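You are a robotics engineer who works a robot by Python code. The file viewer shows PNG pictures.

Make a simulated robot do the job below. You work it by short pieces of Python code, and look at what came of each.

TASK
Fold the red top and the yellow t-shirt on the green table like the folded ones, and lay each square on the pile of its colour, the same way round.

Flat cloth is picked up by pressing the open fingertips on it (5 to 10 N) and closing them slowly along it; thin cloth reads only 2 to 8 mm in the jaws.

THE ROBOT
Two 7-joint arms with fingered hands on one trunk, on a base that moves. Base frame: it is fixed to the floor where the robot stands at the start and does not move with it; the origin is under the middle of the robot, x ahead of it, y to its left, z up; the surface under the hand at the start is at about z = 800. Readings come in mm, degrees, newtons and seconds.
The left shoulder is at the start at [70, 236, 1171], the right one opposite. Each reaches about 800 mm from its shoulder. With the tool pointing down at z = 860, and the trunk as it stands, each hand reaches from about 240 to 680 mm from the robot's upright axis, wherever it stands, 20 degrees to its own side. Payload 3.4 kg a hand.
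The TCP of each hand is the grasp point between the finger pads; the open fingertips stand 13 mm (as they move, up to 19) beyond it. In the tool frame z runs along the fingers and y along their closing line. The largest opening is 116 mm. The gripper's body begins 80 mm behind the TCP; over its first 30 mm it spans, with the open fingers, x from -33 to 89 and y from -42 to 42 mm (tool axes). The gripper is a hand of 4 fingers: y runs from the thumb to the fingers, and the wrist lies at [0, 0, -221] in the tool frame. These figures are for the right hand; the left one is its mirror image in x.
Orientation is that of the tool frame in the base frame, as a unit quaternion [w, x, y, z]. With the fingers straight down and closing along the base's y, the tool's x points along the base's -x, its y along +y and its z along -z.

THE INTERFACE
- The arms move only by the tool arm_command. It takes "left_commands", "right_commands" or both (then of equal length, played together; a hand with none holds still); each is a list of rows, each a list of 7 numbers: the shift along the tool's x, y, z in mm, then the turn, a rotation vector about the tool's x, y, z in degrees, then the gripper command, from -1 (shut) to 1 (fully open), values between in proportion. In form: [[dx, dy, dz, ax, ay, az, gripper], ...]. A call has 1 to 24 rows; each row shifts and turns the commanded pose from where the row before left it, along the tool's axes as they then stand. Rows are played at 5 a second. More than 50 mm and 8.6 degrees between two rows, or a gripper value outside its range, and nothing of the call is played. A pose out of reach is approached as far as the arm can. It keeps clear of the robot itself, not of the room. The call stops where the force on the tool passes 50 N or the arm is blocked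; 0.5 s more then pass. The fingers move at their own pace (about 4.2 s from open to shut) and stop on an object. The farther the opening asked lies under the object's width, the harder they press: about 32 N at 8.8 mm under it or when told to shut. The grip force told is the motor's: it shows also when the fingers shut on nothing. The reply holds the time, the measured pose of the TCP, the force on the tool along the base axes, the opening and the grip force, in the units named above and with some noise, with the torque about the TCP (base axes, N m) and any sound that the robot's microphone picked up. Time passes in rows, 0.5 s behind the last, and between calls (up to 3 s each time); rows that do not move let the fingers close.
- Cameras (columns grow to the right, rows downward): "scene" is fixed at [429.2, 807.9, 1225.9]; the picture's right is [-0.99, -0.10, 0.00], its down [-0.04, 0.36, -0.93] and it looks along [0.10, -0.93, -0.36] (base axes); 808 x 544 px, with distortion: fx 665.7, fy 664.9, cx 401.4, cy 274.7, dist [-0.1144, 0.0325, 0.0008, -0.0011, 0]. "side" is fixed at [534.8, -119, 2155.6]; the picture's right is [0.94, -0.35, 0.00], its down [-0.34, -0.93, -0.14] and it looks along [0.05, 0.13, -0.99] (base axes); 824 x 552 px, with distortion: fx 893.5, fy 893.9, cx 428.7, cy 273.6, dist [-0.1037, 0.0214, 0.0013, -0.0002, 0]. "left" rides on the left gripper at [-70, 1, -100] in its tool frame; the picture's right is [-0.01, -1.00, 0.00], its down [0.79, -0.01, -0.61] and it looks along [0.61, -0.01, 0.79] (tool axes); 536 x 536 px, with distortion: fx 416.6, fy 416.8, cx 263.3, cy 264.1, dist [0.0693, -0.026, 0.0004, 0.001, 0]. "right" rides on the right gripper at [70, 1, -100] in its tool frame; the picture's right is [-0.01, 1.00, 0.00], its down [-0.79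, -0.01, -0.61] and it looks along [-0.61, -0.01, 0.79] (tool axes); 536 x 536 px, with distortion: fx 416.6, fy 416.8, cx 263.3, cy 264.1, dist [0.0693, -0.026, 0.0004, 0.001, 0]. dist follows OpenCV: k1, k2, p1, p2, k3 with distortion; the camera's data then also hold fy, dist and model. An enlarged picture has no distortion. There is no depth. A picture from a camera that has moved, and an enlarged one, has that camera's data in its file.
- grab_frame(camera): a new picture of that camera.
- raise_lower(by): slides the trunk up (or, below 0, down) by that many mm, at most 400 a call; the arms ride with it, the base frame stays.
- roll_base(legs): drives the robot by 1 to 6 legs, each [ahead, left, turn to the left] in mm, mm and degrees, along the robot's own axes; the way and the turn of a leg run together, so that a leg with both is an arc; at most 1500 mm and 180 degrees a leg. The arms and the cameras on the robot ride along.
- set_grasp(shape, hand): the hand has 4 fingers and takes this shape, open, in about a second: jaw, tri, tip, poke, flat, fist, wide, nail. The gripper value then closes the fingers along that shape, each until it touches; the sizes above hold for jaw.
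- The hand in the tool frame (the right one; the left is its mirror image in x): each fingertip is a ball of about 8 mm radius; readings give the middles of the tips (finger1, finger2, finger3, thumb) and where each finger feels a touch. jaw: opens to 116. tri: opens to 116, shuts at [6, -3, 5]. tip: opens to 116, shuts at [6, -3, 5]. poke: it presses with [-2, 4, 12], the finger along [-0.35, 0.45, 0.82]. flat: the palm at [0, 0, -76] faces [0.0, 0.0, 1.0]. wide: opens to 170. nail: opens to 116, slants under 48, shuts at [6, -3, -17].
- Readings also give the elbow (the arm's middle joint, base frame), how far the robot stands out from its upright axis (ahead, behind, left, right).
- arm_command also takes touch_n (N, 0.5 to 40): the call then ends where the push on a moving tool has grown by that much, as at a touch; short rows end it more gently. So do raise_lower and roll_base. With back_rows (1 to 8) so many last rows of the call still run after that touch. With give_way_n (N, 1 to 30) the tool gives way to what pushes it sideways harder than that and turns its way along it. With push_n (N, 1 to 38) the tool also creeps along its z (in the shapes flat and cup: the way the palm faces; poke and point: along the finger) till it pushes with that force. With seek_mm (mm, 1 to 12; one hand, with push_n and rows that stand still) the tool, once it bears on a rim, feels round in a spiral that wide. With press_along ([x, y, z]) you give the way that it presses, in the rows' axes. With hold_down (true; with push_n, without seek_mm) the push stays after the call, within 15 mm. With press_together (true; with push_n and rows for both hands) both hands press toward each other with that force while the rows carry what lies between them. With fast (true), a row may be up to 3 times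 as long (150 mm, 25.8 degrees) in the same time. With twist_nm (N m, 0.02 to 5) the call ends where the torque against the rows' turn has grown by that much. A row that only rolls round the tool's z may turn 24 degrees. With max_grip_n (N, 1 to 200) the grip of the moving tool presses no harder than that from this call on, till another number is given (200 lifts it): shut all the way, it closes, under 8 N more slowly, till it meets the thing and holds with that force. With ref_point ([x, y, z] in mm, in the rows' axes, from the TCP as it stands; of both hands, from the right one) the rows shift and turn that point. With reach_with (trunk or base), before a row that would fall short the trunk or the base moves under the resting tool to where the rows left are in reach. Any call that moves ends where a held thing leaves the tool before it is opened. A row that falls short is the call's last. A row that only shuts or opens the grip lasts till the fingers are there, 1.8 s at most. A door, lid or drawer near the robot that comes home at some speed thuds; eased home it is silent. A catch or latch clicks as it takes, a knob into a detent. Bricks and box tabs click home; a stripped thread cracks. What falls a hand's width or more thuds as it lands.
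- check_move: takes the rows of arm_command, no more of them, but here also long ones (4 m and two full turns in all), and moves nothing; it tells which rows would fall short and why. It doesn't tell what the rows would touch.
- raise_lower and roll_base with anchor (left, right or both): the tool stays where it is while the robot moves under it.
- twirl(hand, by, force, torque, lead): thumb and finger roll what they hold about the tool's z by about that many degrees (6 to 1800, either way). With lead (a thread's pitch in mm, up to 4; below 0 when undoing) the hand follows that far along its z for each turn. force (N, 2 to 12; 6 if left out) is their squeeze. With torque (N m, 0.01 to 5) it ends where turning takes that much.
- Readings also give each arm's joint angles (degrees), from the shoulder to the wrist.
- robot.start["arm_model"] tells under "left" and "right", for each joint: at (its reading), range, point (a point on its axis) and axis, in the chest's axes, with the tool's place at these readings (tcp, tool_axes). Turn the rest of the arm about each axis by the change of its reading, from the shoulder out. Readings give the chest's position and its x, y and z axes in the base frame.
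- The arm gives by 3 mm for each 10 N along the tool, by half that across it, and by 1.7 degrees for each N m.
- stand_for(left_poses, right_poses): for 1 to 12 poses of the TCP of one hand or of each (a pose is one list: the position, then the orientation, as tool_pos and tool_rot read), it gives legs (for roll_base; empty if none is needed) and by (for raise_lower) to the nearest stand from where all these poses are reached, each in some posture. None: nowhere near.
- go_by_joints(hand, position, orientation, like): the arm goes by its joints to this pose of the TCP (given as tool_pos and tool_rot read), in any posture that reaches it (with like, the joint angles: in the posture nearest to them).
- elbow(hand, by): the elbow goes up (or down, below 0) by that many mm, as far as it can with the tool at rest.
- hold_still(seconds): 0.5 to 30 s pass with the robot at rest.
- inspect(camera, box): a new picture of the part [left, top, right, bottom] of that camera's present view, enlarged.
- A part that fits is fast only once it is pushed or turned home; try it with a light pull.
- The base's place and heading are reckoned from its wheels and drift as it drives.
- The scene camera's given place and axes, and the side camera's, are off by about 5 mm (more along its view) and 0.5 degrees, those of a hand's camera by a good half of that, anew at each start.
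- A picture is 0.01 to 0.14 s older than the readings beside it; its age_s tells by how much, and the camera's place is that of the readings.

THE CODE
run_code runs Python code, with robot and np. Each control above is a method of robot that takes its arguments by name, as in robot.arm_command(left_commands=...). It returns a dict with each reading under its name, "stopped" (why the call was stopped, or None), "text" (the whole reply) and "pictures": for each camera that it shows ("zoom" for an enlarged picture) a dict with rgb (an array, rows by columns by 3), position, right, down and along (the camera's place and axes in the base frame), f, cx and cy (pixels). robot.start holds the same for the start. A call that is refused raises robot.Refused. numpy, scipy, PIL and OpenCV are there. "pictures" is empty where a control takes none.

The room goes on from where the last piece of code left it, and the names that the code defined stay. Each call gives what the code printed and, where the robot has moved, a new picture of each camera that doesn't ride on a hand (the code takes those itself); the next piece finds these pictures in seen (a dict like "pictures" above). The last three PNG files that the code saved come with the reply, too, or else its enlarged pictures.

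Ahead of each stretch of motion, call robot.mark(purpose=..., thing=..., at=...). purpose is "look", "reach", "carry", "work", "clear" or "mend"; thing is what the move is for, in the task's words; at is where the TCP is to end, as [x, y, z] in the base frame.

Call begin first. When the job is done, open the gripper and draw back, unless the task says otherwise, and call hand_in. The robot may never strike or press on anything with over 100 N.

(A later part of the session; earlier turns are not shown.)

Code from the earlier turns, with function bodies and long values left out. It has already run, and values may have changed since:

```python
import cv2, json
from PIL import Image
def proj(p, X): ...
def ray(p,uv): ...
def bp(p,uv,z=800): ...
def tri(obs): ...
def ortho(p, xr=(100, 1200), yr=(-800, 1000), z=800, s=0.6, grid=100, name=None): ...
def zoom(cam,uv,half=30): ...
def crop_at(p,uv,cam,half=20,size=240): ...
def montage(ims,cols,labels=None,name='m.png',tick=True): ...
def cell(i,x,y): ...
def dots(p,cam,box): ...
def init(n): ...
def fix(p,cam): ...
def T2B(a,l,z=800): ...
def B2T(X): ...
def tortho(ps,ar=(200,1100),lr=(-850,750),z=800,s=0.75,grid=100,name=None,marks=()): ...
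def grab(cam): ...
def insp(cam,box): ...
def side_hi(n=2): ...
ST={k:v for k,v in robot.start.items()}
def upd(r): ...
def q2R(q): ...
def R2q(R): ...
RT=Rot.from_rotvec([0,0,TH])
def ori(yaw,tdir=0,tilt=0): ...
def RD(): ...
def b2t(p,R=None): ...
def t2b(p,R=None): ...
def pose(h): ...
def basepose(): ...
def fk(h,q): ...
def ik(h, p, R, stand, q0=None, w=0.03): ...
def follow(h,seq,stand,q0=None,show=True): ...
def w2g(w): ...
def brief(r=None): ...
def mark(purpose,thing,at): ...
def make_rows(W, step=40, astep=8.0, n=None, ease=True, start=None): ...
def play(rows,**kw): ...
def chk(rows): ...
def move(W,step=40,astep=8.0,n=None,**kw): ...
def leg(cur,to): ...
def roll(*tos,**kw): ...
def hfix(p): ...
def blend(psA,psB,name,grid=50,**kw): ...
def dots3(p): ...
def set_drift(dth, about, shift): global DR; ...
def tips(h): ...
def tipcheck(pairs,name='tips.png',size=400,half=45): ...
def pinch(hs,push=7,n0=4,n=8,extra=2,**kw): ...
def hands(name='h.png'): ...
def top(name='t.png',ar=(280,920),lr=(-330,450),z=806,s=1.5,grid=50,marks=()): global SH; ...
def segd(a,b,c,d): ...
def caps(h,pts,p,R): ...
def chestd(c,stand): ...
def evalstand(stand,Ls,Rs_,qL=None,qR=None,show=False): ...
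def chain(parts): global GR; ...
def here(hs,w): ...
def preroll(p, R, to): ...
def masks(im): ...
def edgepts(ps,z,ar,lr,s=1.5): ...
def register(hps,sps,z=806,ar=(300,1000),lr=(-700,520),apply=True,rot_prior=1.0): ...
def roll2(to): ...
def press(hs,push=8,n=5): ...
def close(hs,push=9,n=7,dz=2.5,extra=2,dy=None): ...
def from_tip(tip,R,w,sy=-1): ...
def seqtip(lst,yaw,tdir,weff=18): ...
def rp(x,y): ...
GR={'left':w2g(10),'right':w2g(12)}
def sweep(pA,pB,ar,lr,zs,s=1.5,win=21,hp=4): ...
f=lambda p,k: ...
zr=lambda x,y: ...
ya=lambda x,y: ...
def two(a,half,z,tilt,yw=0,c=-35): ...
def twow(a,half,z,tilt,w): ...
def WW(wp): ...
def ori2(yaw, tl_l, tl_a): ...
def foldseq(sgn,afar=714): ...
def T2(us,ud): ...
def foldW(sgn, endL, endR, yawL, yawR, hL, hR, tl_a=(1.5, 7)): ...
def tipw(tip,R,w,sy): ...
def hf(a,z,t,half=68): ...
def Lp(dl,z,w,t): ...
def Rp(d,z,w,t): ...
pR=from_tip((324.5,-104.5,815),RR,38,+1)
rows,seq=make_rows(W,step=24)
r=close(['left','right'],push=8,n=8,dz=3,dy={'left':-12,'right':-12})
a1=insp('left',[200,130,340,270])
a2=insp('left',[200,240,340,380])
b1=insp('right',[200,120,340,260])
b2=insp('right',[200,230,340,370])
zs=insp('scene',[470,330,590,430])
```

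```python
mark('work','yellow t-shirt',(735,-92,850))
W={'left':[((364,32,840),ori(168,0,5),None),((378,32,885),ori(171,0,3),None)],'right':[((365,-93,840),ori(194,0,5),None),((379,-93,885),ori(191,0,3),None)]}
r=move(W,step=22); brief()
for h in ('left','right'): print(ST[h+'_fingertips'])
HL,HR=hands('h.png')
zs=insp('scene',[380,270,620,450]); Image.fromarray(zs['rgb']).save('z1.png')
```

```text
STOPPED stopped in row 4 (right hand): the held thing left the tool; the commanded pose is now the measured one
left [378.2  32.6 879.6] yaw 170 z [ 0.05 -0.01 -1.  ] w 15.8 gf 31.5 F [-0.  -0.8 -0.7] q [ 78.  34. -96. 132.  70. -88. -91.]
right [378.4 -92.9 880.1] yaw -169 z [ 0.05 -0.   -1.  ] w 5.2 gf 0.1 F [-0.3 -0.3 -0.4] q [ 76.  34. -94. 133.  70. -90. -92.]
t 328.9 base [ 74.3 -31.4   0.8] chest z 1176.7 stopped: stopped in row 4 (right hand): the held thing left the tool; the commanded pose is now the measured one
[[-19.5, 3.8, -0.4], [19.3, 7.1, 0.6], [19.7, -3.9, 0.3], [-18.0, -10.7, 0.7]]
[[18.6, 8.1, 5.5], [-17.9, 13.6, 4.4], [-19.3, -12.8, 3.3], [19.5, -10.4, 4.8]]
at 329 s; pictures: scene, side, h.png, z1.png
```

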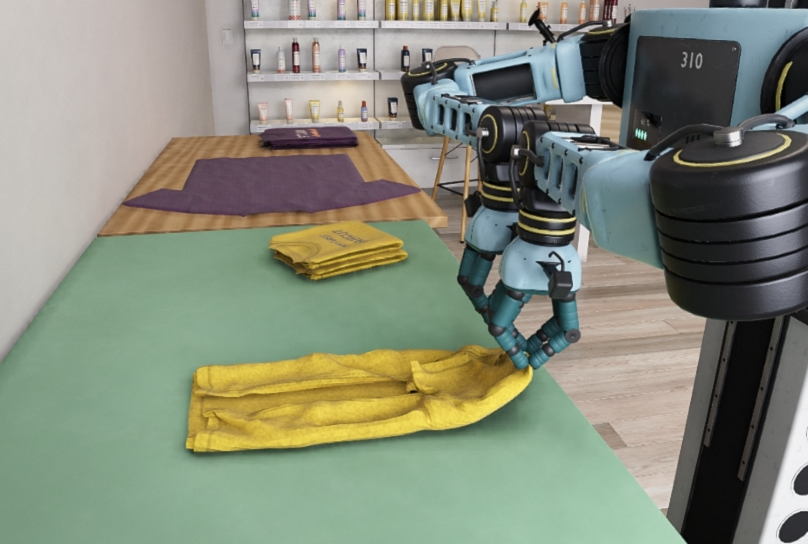

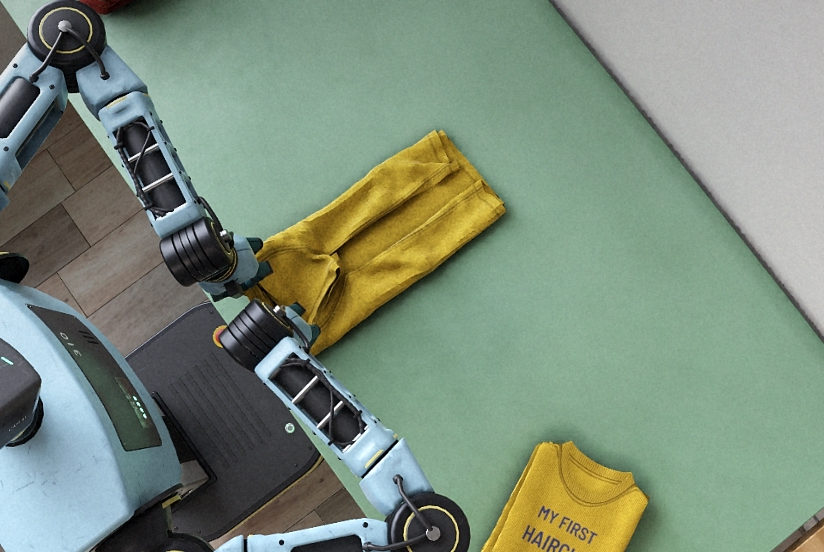

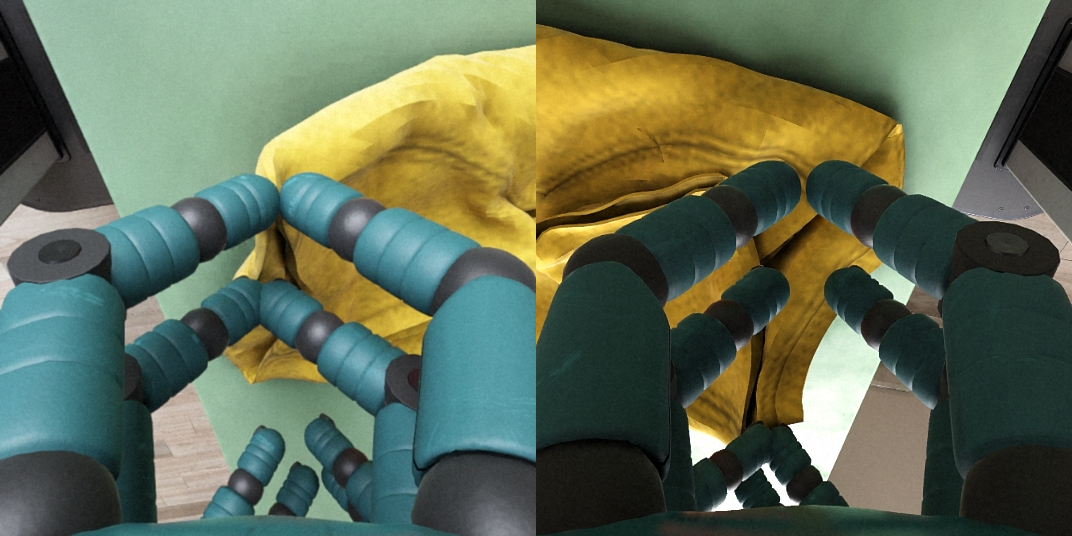

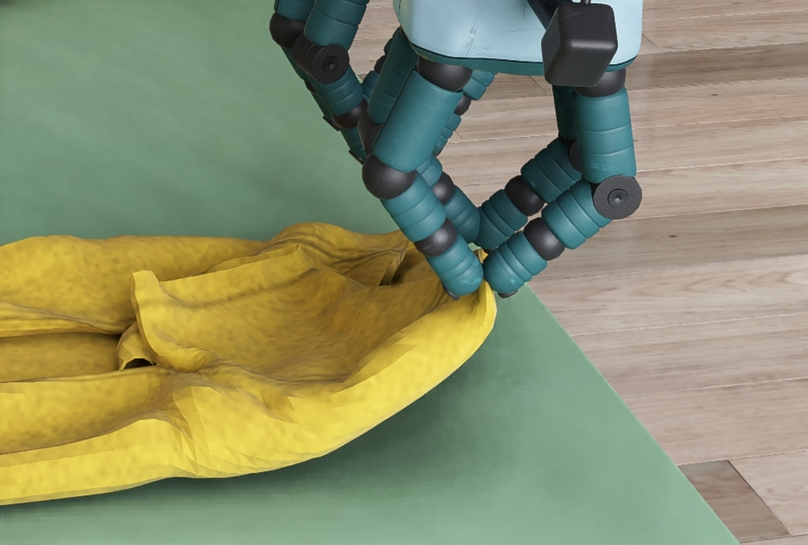

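```python
GR['right']=w2g(5)
a=hfix(insp('left',[170,240,370,440])); b=hfix(insp('right',[190,90,430,330]))
zd=insp('side',[215,250,365,385]); zs=insp('scene',[440,310,560,400])
montage([a['rgb'],b['rgb']],2,name='z1.png')
montage([zd['rgb'],zs['rgb']],2,name='z2.png')
for uL,uR in [((250,382),(364,124)),((225,352),(360,215)),((232,278),(267,422))]:
    X,res=tri([(HL,uL),(HR,uR)]); print(np.round(RT.inv().apply(X)),np.round(res,1))
```

```text
Traceback (most recent call last):
  File "code133", line 5, in <module>
    montage([zd['rgb'],zs['rgb']],2,name='z2.png')
    ~~~~~~~^^^^^^^^^^^^^^^^^^^^^^^^^^^^^^^^^^^^^^^
  File "code5", line 28, in montage
    M[(i//cols)*h:(i//cols+1)*h,(i%cols)*w:(i%cols+1)*w]=im
    ~^^^^^^^^^^^^^^^^^^^^^^^^^^^^^^^^^^^^^^^^^^^^^^^^^^^
ValueError: could not broadcast input array from shape (545,808,3) into shape (549,824,3)
at 329 s; pictures: z1.png
```

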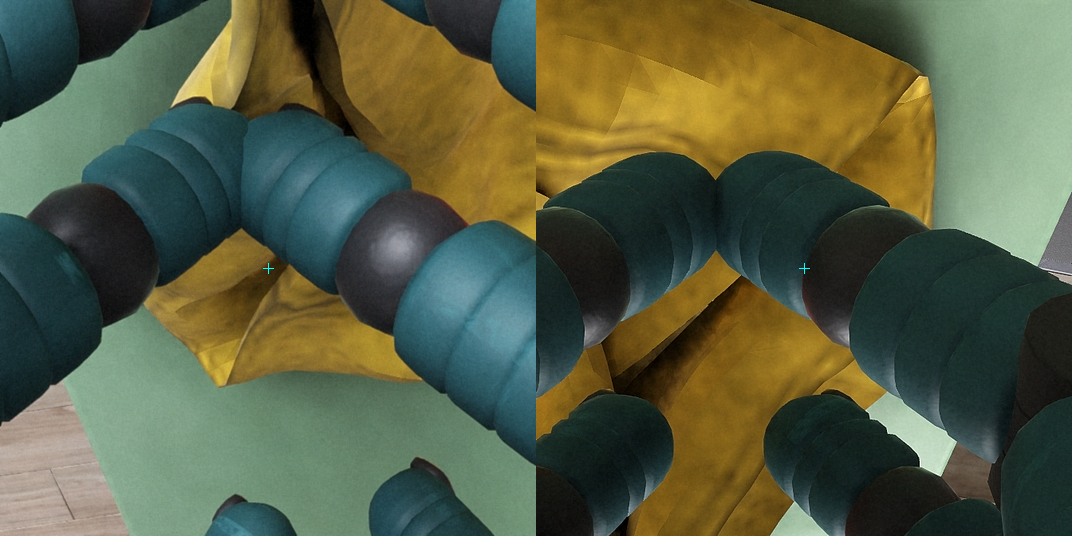

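```python
def TT(obs):
    X,res=tri(obs); return np.round(RT.inv().apply(X)).tolist(),np.round(res,1).tolist()
print('R corner',TT([(a,(224,385)),(b,(388,77))]))
print('L neck',TT([(HL,(232,279)),(HR,(267,422))]))
for z in (815,825,835,845):
    print(z,[np.round(RT.inv().apply(bp(b,uv,z))).tolist() for uv in [(398,150),(395,228),(350,395)]],[np.round(RT.inv().apply(bp(a,uv,z))).tolist() for uv in [(195,355),(146,306)]])
montage([cv2.resize(zd['rgb'],(808,545)),zs['rgb']],2,name='z2.png')
top('t.png',(290,520),(-200,120),820,3,25)
```

```text
R corner ([350.0, -114.0, 817.0], [3.0, 3.0])
L neck ([361.0, 11.0, 868.0], [4.0, 4.0])
815 [[340.0, -101.0, 815.0], [336.0, -86.0, 815.0], [332.0, -46.0, 815.0]] [[348.0, -103.0, 815.0], [341.0, -85.0, 815.0]]
825 [[343.0, -105.0, 825.0], [339.0, -91.0, 825.0], [335.0, -53.0, 825.0]] [[350.0, -91.0, 825.0], [343.0, -73.0, 825.0]]
835 [[346.0, -109.0, 835.0], [342.0, -95.0, 835.0], [338.0, -60.0, 835.0]] [[352.0, -79.0, 835.0], [346.0, -62.0, 835.0]]
845 [[349.0, -112.0, 845.0], [345.0, -100.0, 845.0], [342.0, -66.0, 845.0]] [[355.0, -66.0, 845.0], [349.0, -51.0, 845.0]]
at 329 s; pictures: z2.png, t.png
```

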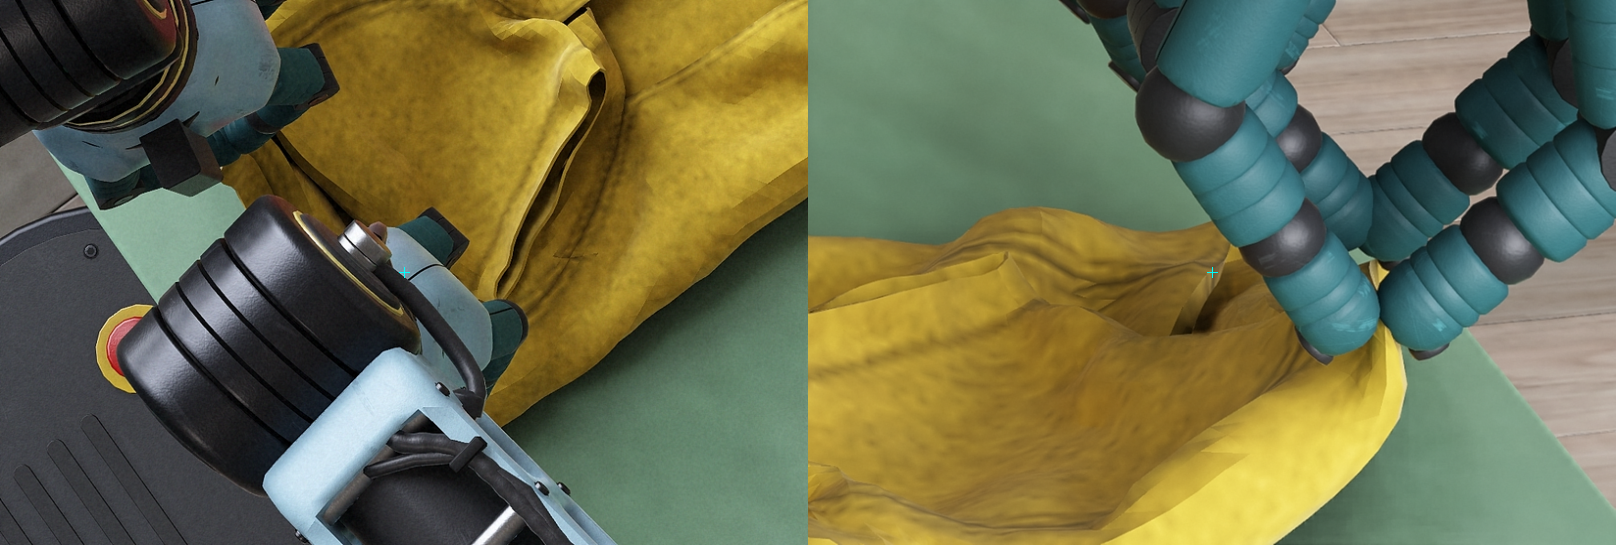

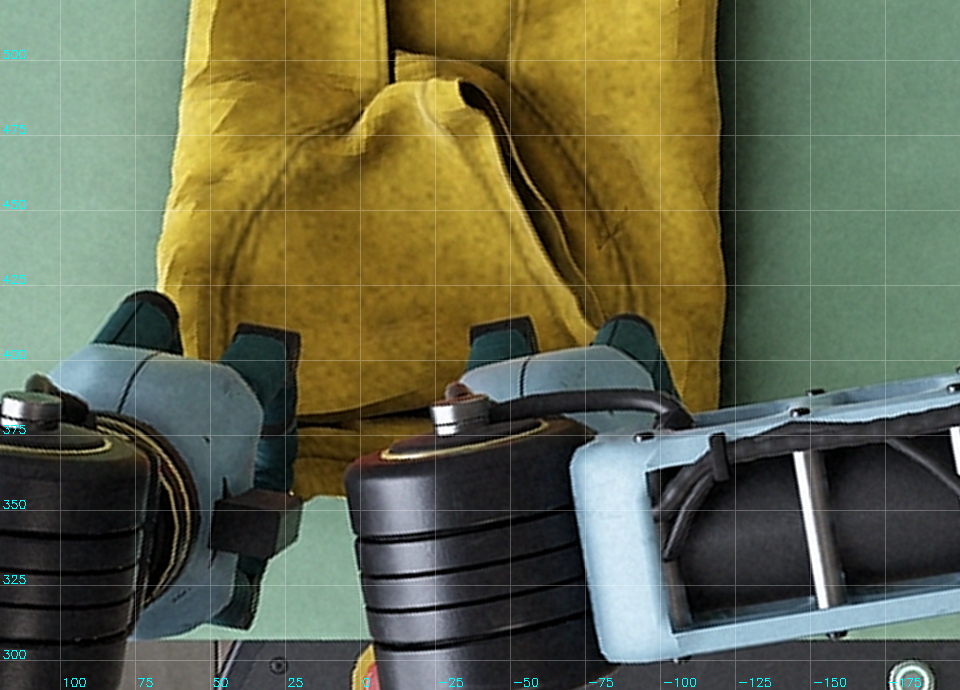

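```python
RR=ori(192,12,3); pR=from_tip((327,-98,814),RR,38,+1); print(pR)
mark('mend','yellow t-shirt',pR)
rows=chain([({'right':[(pR+[3,0,44],RR,34)]},dict(n=5,ease=False)),({'right':[(pR,RR,38)]},dict(step=15))])
r=play(rows); brief(); print(np.round(tips('right')).tolist(),ST['left_fingertips'])
HL,HR=hands('h.png')
```

```text
[353.1178298  -92.4484839  820.40621849]
left [377.7  32.1 879.5] yaw 170 z [ 0.06 -0.01 -1.  ] w 15.8 gf 32.0 F [-0.2 -0.6 -0.9] q [ 78.  34. -96. 132.  70. -88. -91.]
right [353.4 -92.6 820.5] yaw -168 z [ 0.05  0.01 -1.  ] w 37.4 gf 0.1 F [-0.5 -0.6  0.6] q [  70.   34. -103.  132.   58.  -84.  -89.]
t 331.4 base [ 74.3 -31.4   0.8] chest z 1176.8 stopped: None
[[331.0, -117.0, 814.0], [324.0, -79.0, 814.0], [376.0, -69.0, 817.0], [384.0, -105.0, 817.0]] [[-19.5, 3.8, -0.4], [19.3, 7.1, 0.6], [19.7, -3.9, 0.3], [-18.0, -10.7, 0.7]]
at 331 s; pictures: scene, side, h.png
```

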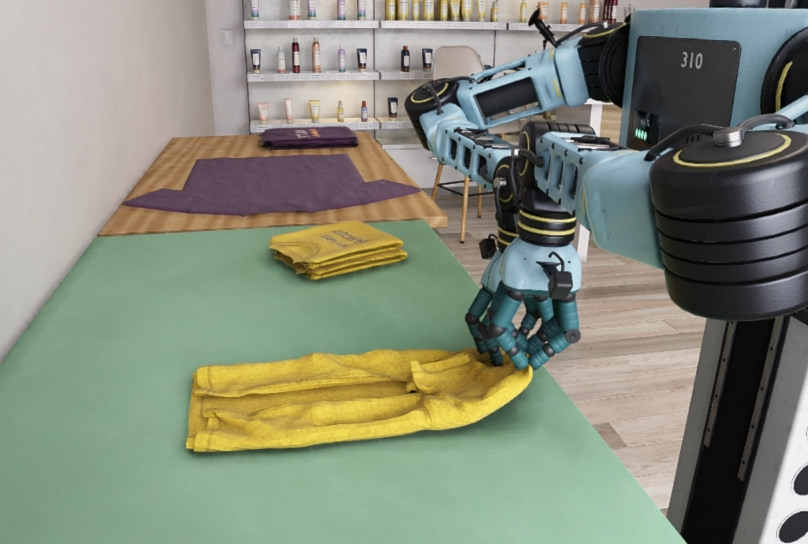

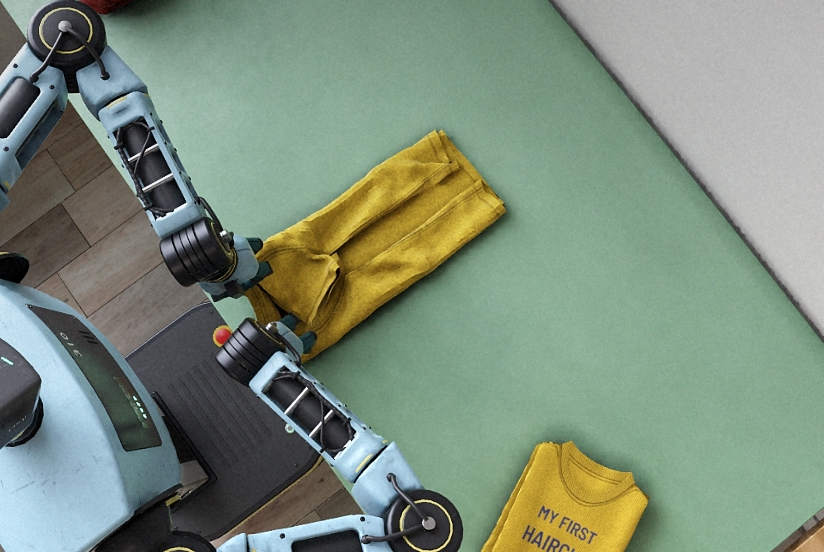

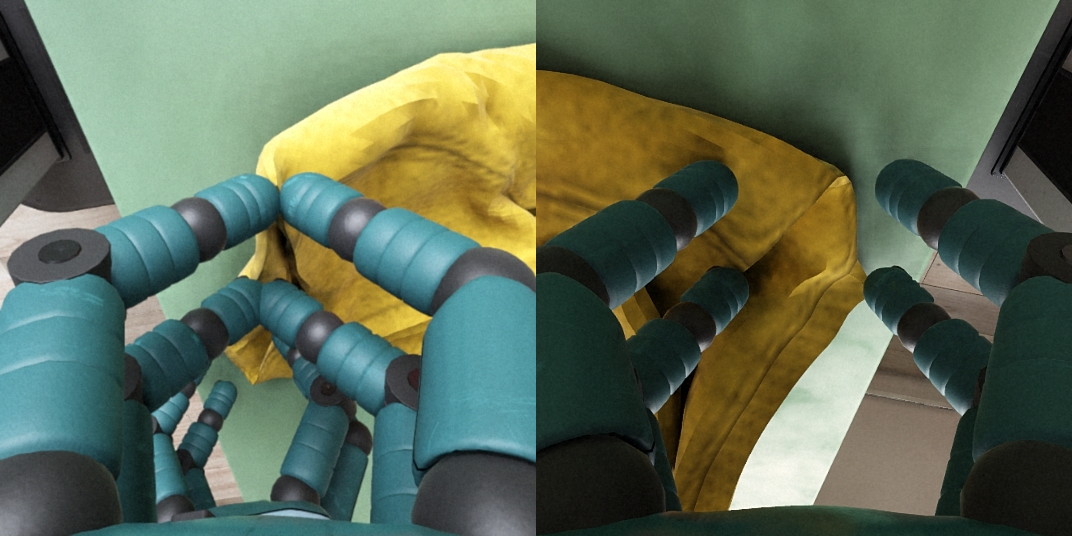

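```python
r=play({'right':[[-2,0,0.5,0,0,0,GR['right']]]*2+[[0,0,1.3,0,0,0,GR['right']]]*3},push_n=9)
print(np.round(tips('right')).tolist(),ST['right_touch'])
r=close(['right'],push=9,n=8,dz=3,dy={'right':-10}); brief(); print(ST['left_fingertips'])
HL,HR=hands('h.png')
```

```text
[[329.0, -113.0, 809.0], [322.0, -76.0, 809.0], [375.0, -64.0, 811.0], [383.0, -101.0, 811.0]] [[19.2, 28.8, 13.3], [-17.1, 29.0, 13.3], None, None]
right tips [[358.0, -106.0, 811.0], [349.0, -70.0, 810.0], [364.0, -66.0, 812.0], [376.0, -103.0, 811.0]] [[18.5, 7.1, 0.5], [-19.0, 9.1, 1.2], [-19.5, -7.1, 0.6], [19.2, -11.0, 1.6]]
left [377.5  32.7 879.9] yaw 170 z [ 0.06 -0.01 -1.  ] w 15.8 gf 32.3 F [-0.4 -0.3 -0.8] q [ 78.  34. -96. 132.  71. -88. -91.]
right [361.5 -86.5 811.8] yaw -168 z [ 0.06  0.01 -1.  ] w 17.8 gf 31.8 F [-2.5 -0.5  7.9] q [  69.   33. -103.  129.   57.  -83.  -91.]
t 335.4 base [ 74.3 -31.4   0.8] chest z 1176.7 stopped: None
[[-19.5, 3.8, -0.4], [19.3, 7.1, 0.6], [19.7, -3.9, 0.3], [-18.0, -10.7, 0.7]]
at 335 s; pictures: scene, side, h.png
```

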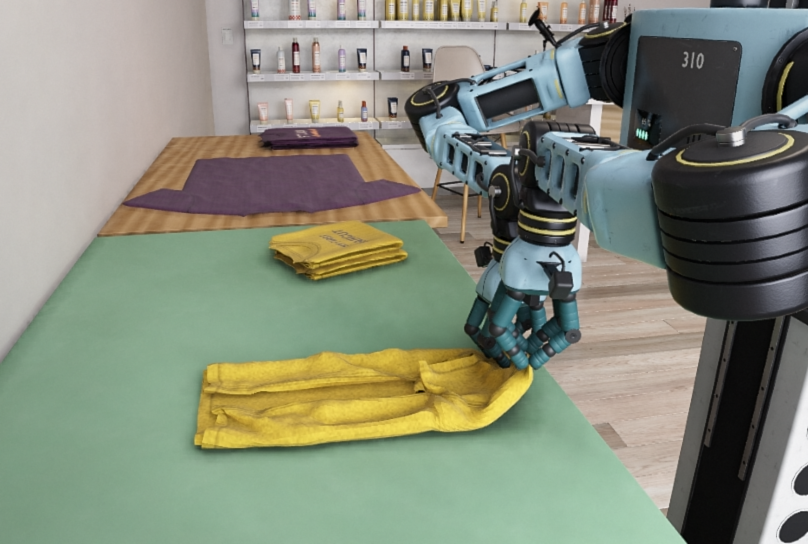

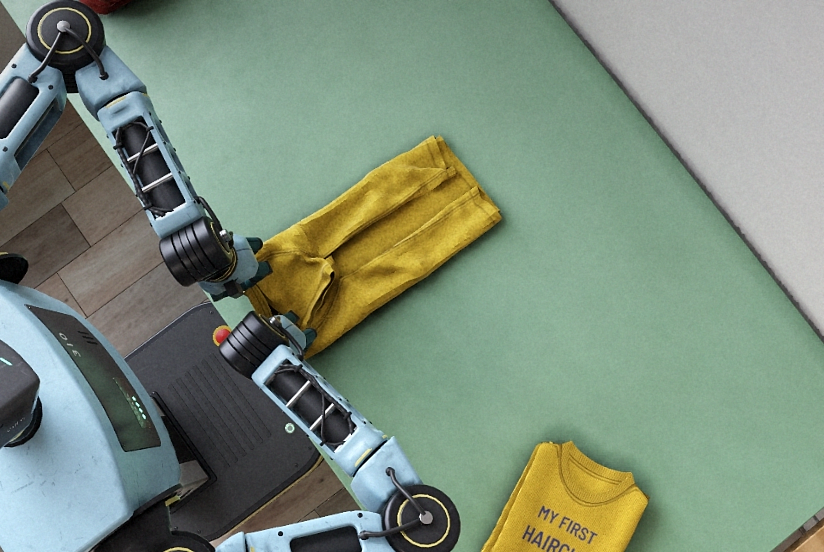

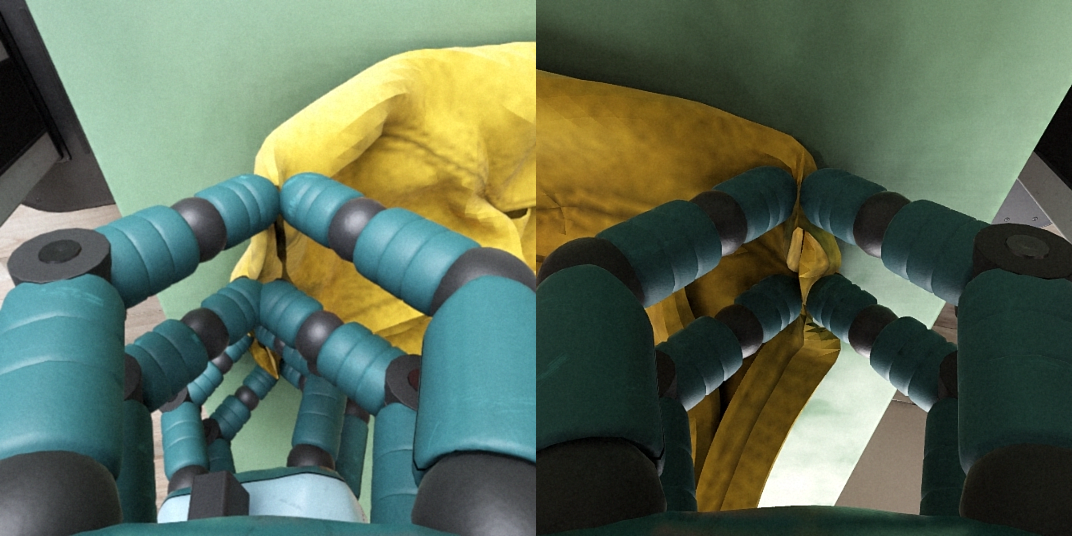

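```python
mark('work','yellow t-shirt',(718,-92,850))
W={'left':[((380,33,884),ori(171,0,3),None),((392,33,905),ori(173,0,2),None),((425,33,942),ori(176,0,0),None),((470,33,960),ori(178,0,-3),None)],
   'right':[((364,-88,842),ori(191,0,3),None),((386,-91,900),ori(188,0,2),None),((423,-92,940),ori(185,0,0),None),((469,-92,957),ori(182,0,-3),None)]}
rows,seq=make_rows(W,step=26); print(evalstand((*basepose(),1176),seq['left'],seq['right']))
r=play(rows); brief()
for h in ('left','right'): print(ST[h+'_fingertips'])
HL,HR=hands('h.png'); top('t.png',(400,820),(-220,180),803,1.9,50)
zs=insp('scene',[160,230,560,480]); Image.fromarray(zs['rgb']).save('z1.png')
```

```text
(np.float64(0.0), 24, 55, 109, 131)
left [470.1  32.7 959.7] yaw 178 z [-0.05 -0.   -1.  ] w 15.6 gf 32.0 F [-0.2 -0.9 -0.7] q [  84.   31.  -83.  111.   90.  -96. -103.]
right [470.1 -91.6 953.7] yaw -178 z [-0.06 -0.   -1.  ] w 17.4 gf 31.8 F [-0.3  0.2  0.6] q [  82.   32.  -82.  112.   88.  -97. -102.]
t 337.5 base [ 74.3 -31.4   0.8] chest z 1176.6 stopped: None
[[-19.5, 3.8, -0.4], [19.3, 7.1, 0.6], [19.7, -3.9, 0.3], [-18.0, -10.7, 0.7]]
[[18.5, 7.1, 0.5], [-19.2, 6.5, 0.9], [-19.5, -7.1, 0.6], [17.2, -10.5, 1.0]]
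at 338 s; pictures: scene, side, h.png, t.png, z1.png
```

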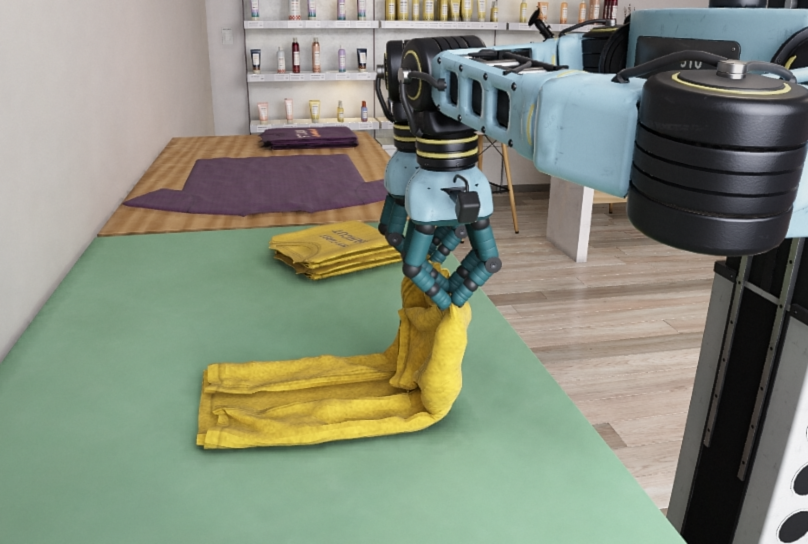

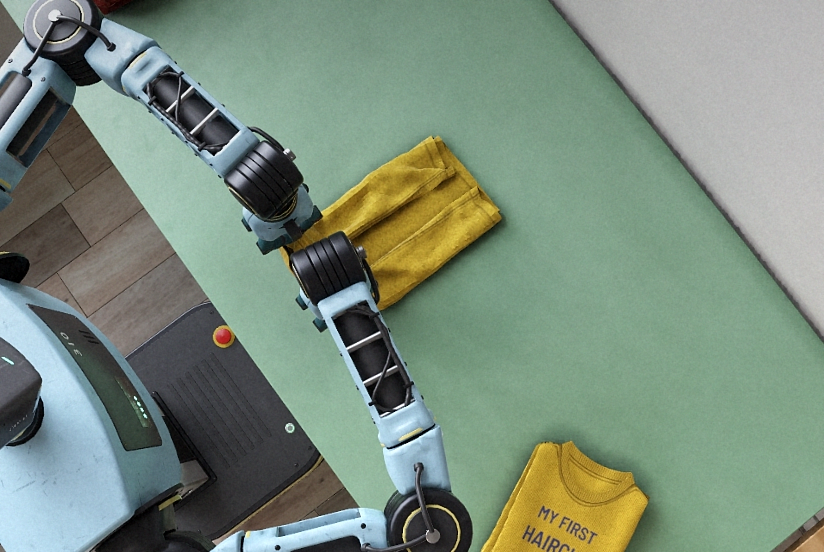

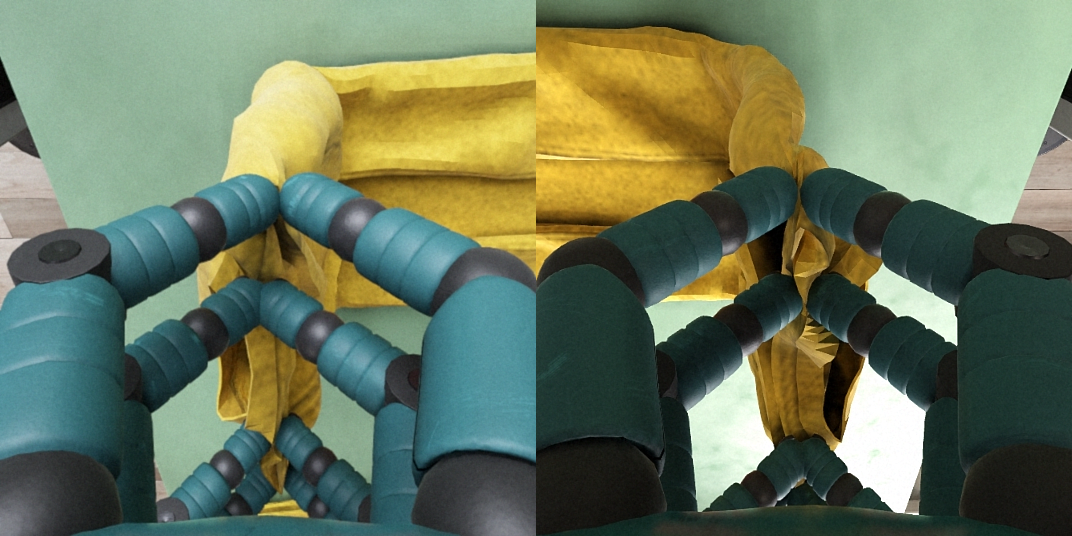

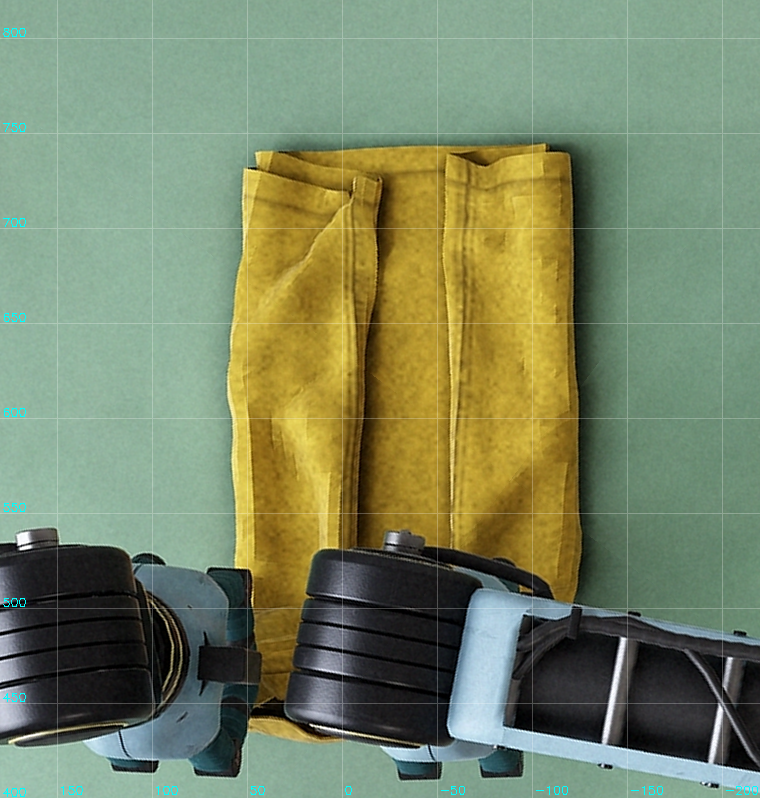

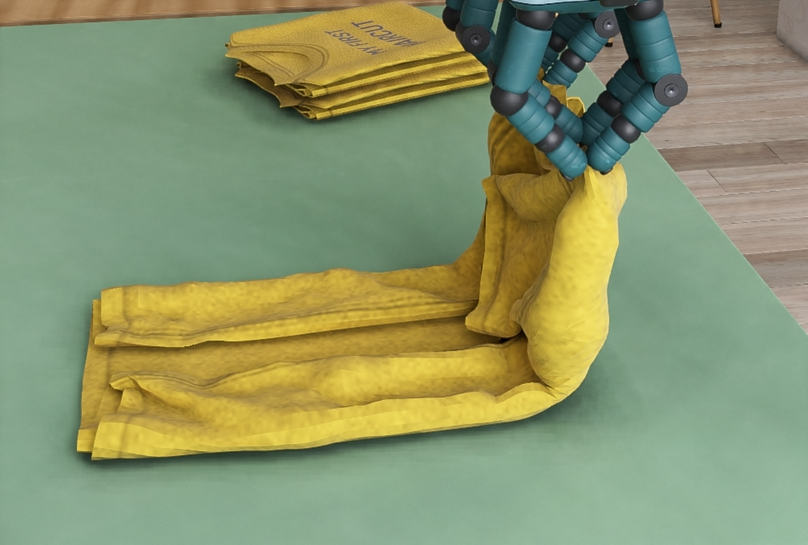

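```python
r=move({'left':[((482,32,981),ori(179,0,-5),None)],'right':[((481,-92,977),ori(180,0,-5),None)]},step=16)
b=basepose(); r=roll((b[0]+118,b[1]-3,b[2])); brief()
for h in ('left','right'): print(ST[h+'_fingertips'])
top('t.png',(400,820),(-220,180),803,1.9,50)
zs=insp('scene',[160,230,560,480]); Image.fromarray(zs['rgb']).save('z1.png')
tipcheck([('left','side'),('right','side'),('left','scene'),('right','scene')])
```

```text
left [598.8  29.1 979. ] yaw 179 z [-0.09  0.   -1.  ] w 15.6 gf 32.2 F [-0.1 -0.7 -0.1] q [  86.   29.  -82.  106.   93.  -98. -104.]
right [597.5 -95.7 976.2] yaw -180 z [-0.08  0.   -1.  ] w 16.9 gf 31.4 F [-0.4  0.1  0.4] q [  84.   31.  -80.  108.   92.  -99. -102.]
t 341.4 base [194.6 -34.8   0.7] chest z 1176.6 stopped: None
[[-19.5, 3.8, -0.4], [19.3, 7.1, 0.6], [19.7, -3.9, 0.3], [-18.0, -10.7, 0.7]]
[[18.5, 7.1, 0.5], [-19.2, 6.5, 0.9], [-19.5, -7.1, 0.6], [17.2, -10.5, 1.0]]
at 342 s; pictures: scene, side, t.png, z1.png, tips.png
```

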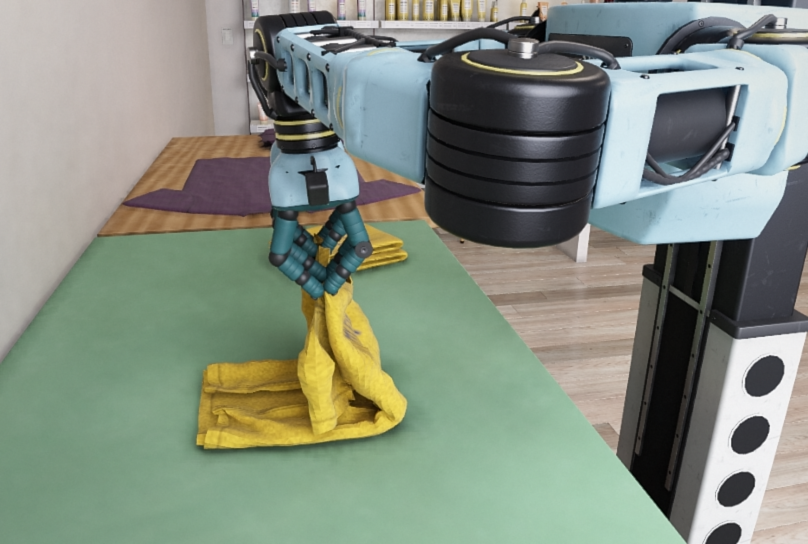

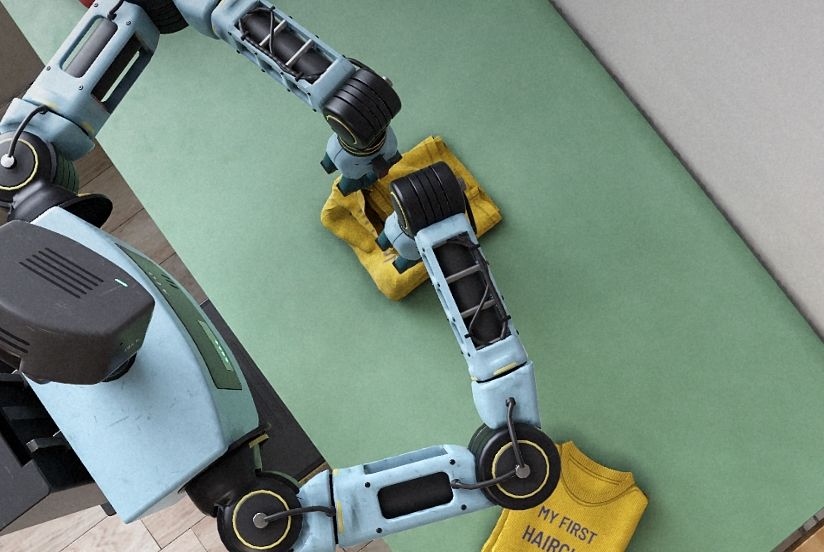

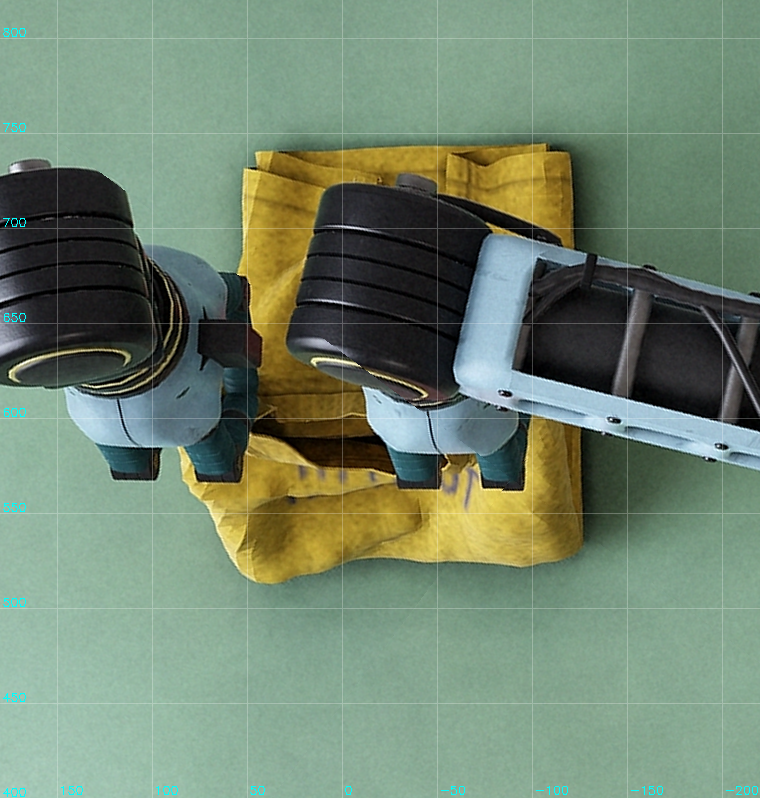

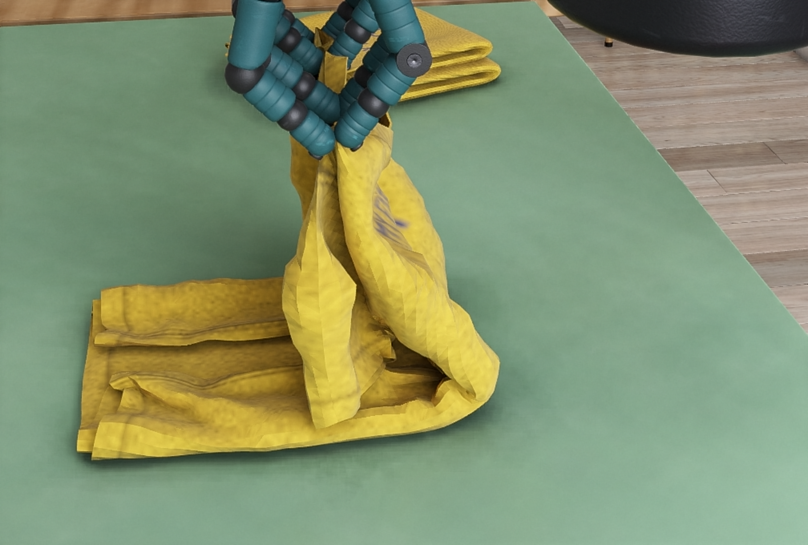

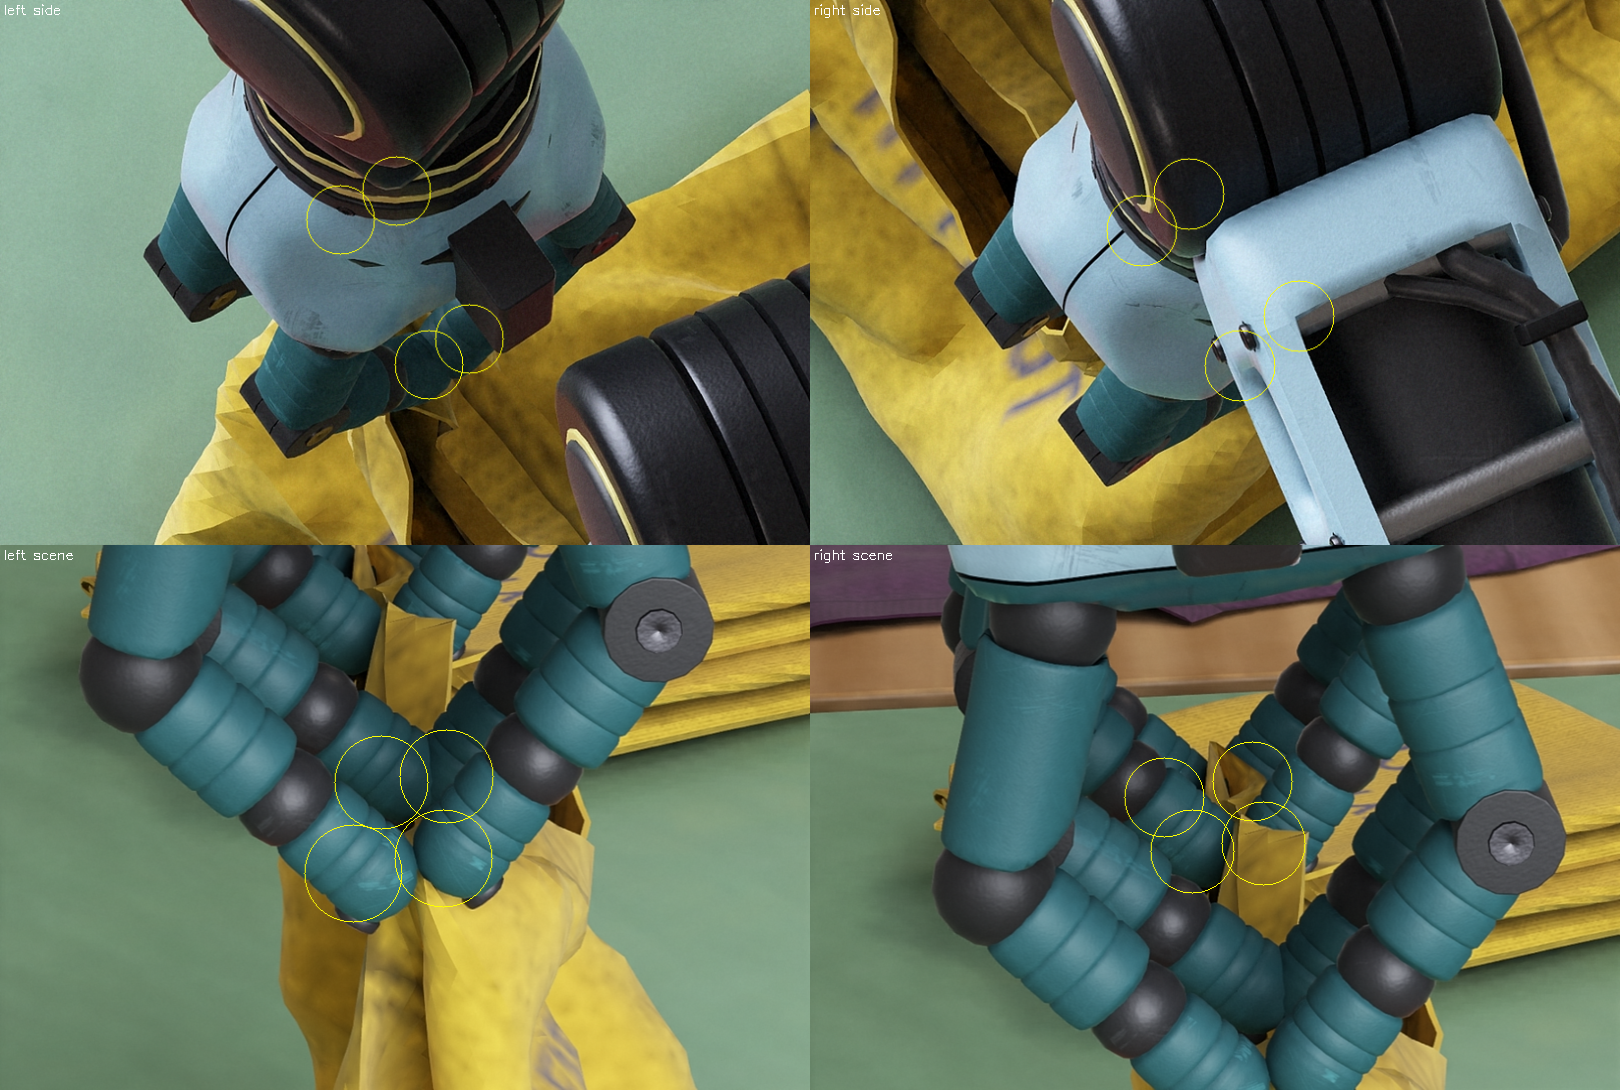

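```python
HL,HR=hands('h.png')
a=hfix(insp('left',[120,0,480,330])); b=hfix(insp('right',[100,200,436,536]))
zs=insp('scene',[270,270,420,450])
montage([cv2.resize(z['rgb'],(700,700)) for z in (a,b)],2,name='z1.png',tick=False); Image.fromarray(zs['rgb']).save('z2.png')
```

```text
at 342 s; pictures: h.png, z1.png, z2.png
```

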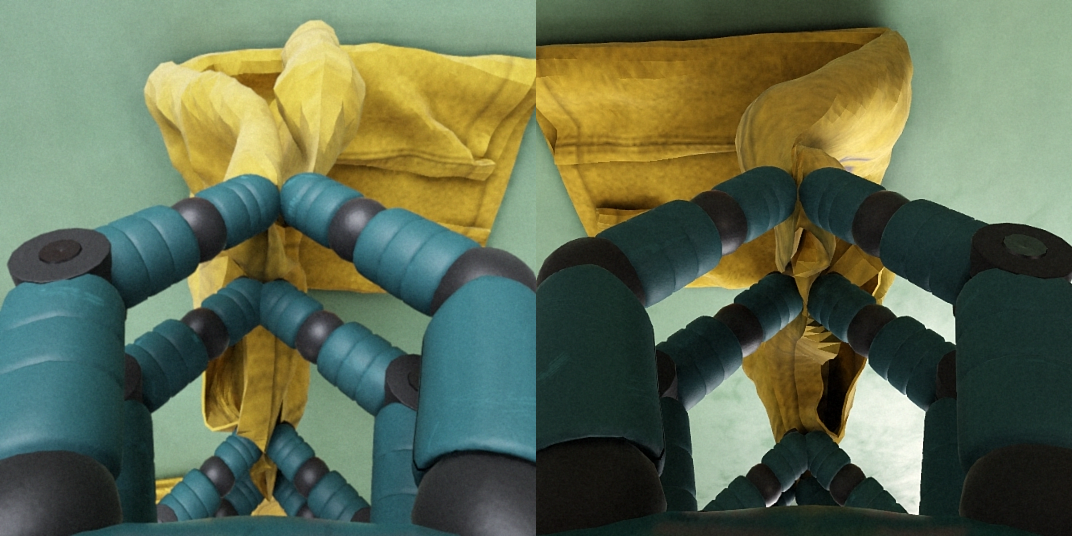

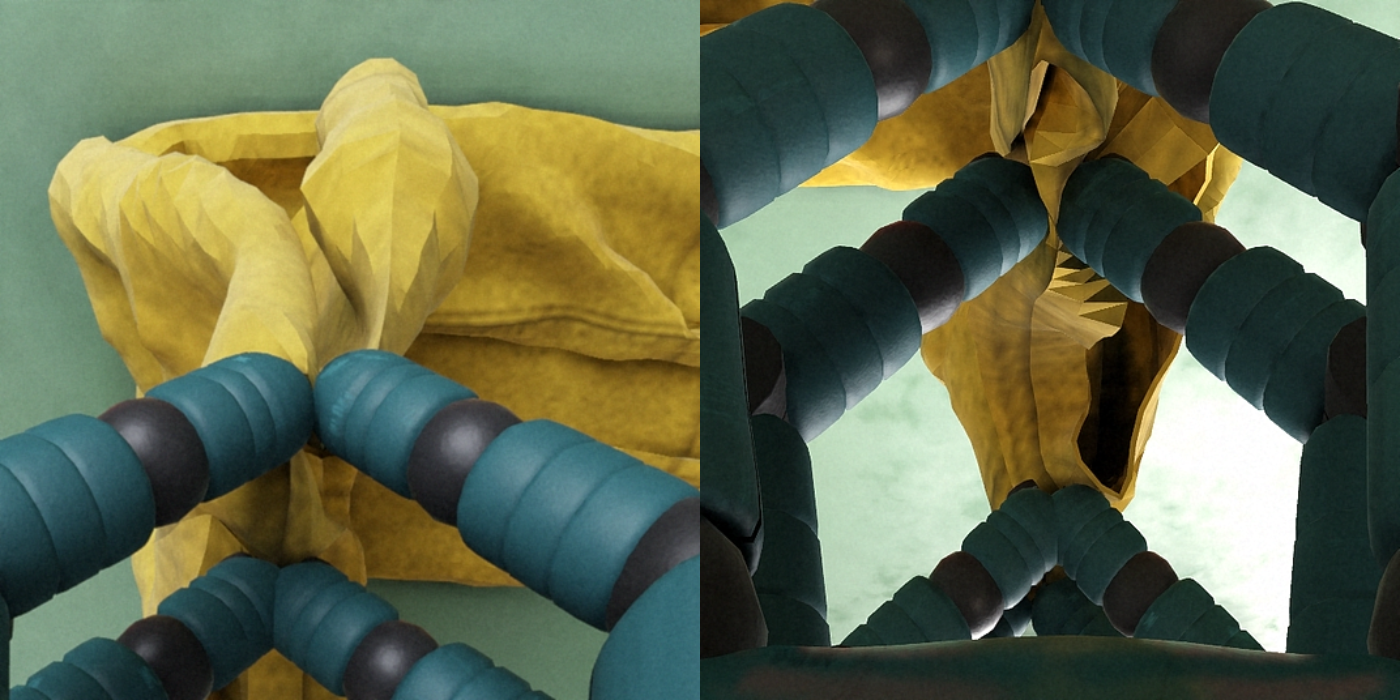

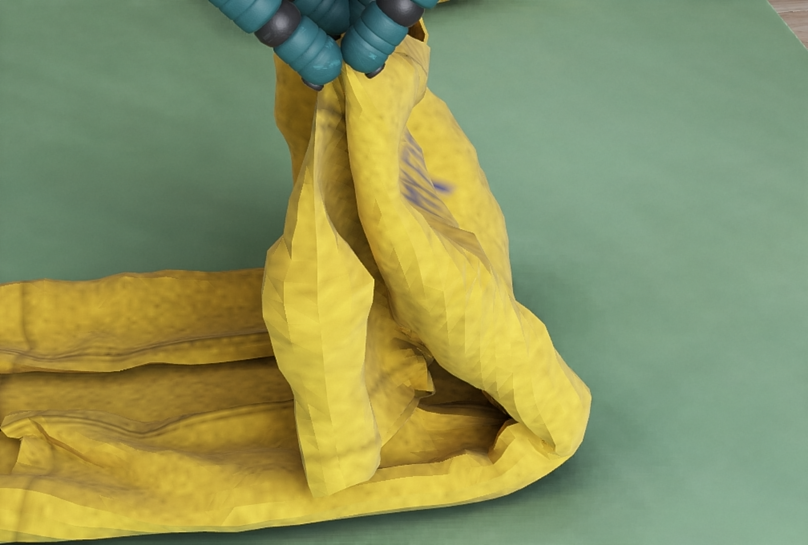

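```python
k=536/700
print('cuff corner',TT([(zs,(325,495)),(a,(375*k,62*k))]))
print('cuff corner r',TT([(zs,(380,470)),(a,(325*k,105*k))]))
print('bulge L',TT([(zs,(264,280)),(a,(478*k,180*k))]))
print('bulge R',TT([(zs,(373,282)),(a,(302*k,182*k))]))
print('bend',TT([(zs,(588,420)),(a,(60*k,160*k))]))
print('body edge',TT([(zs,(400,255)),(a,(290*k,225*k))]))
zd=insp('side',[305,150,425,310]); Image.fromarray(zd['rgb']).save('z1.png')
```

```text
cuff corner ([611.0, 63.0, 823.0], [0.6, 0.6])
cuff corner r ([594.0, 53.0, 824.0], [2.7, 2.7])
bulge L ([630.0, 54.0, 903.0], [1.4, 1.4])
bulge R ([594.0, 51.0, 897.0], [1.6, 1.6])
bend ([517.0, 37.0, 825.0], [2.3, 2.3])
body edge ([588.0, 44.0, 903.0], [5.6, 5.6])
at 342 s; pictures: z1.png
```

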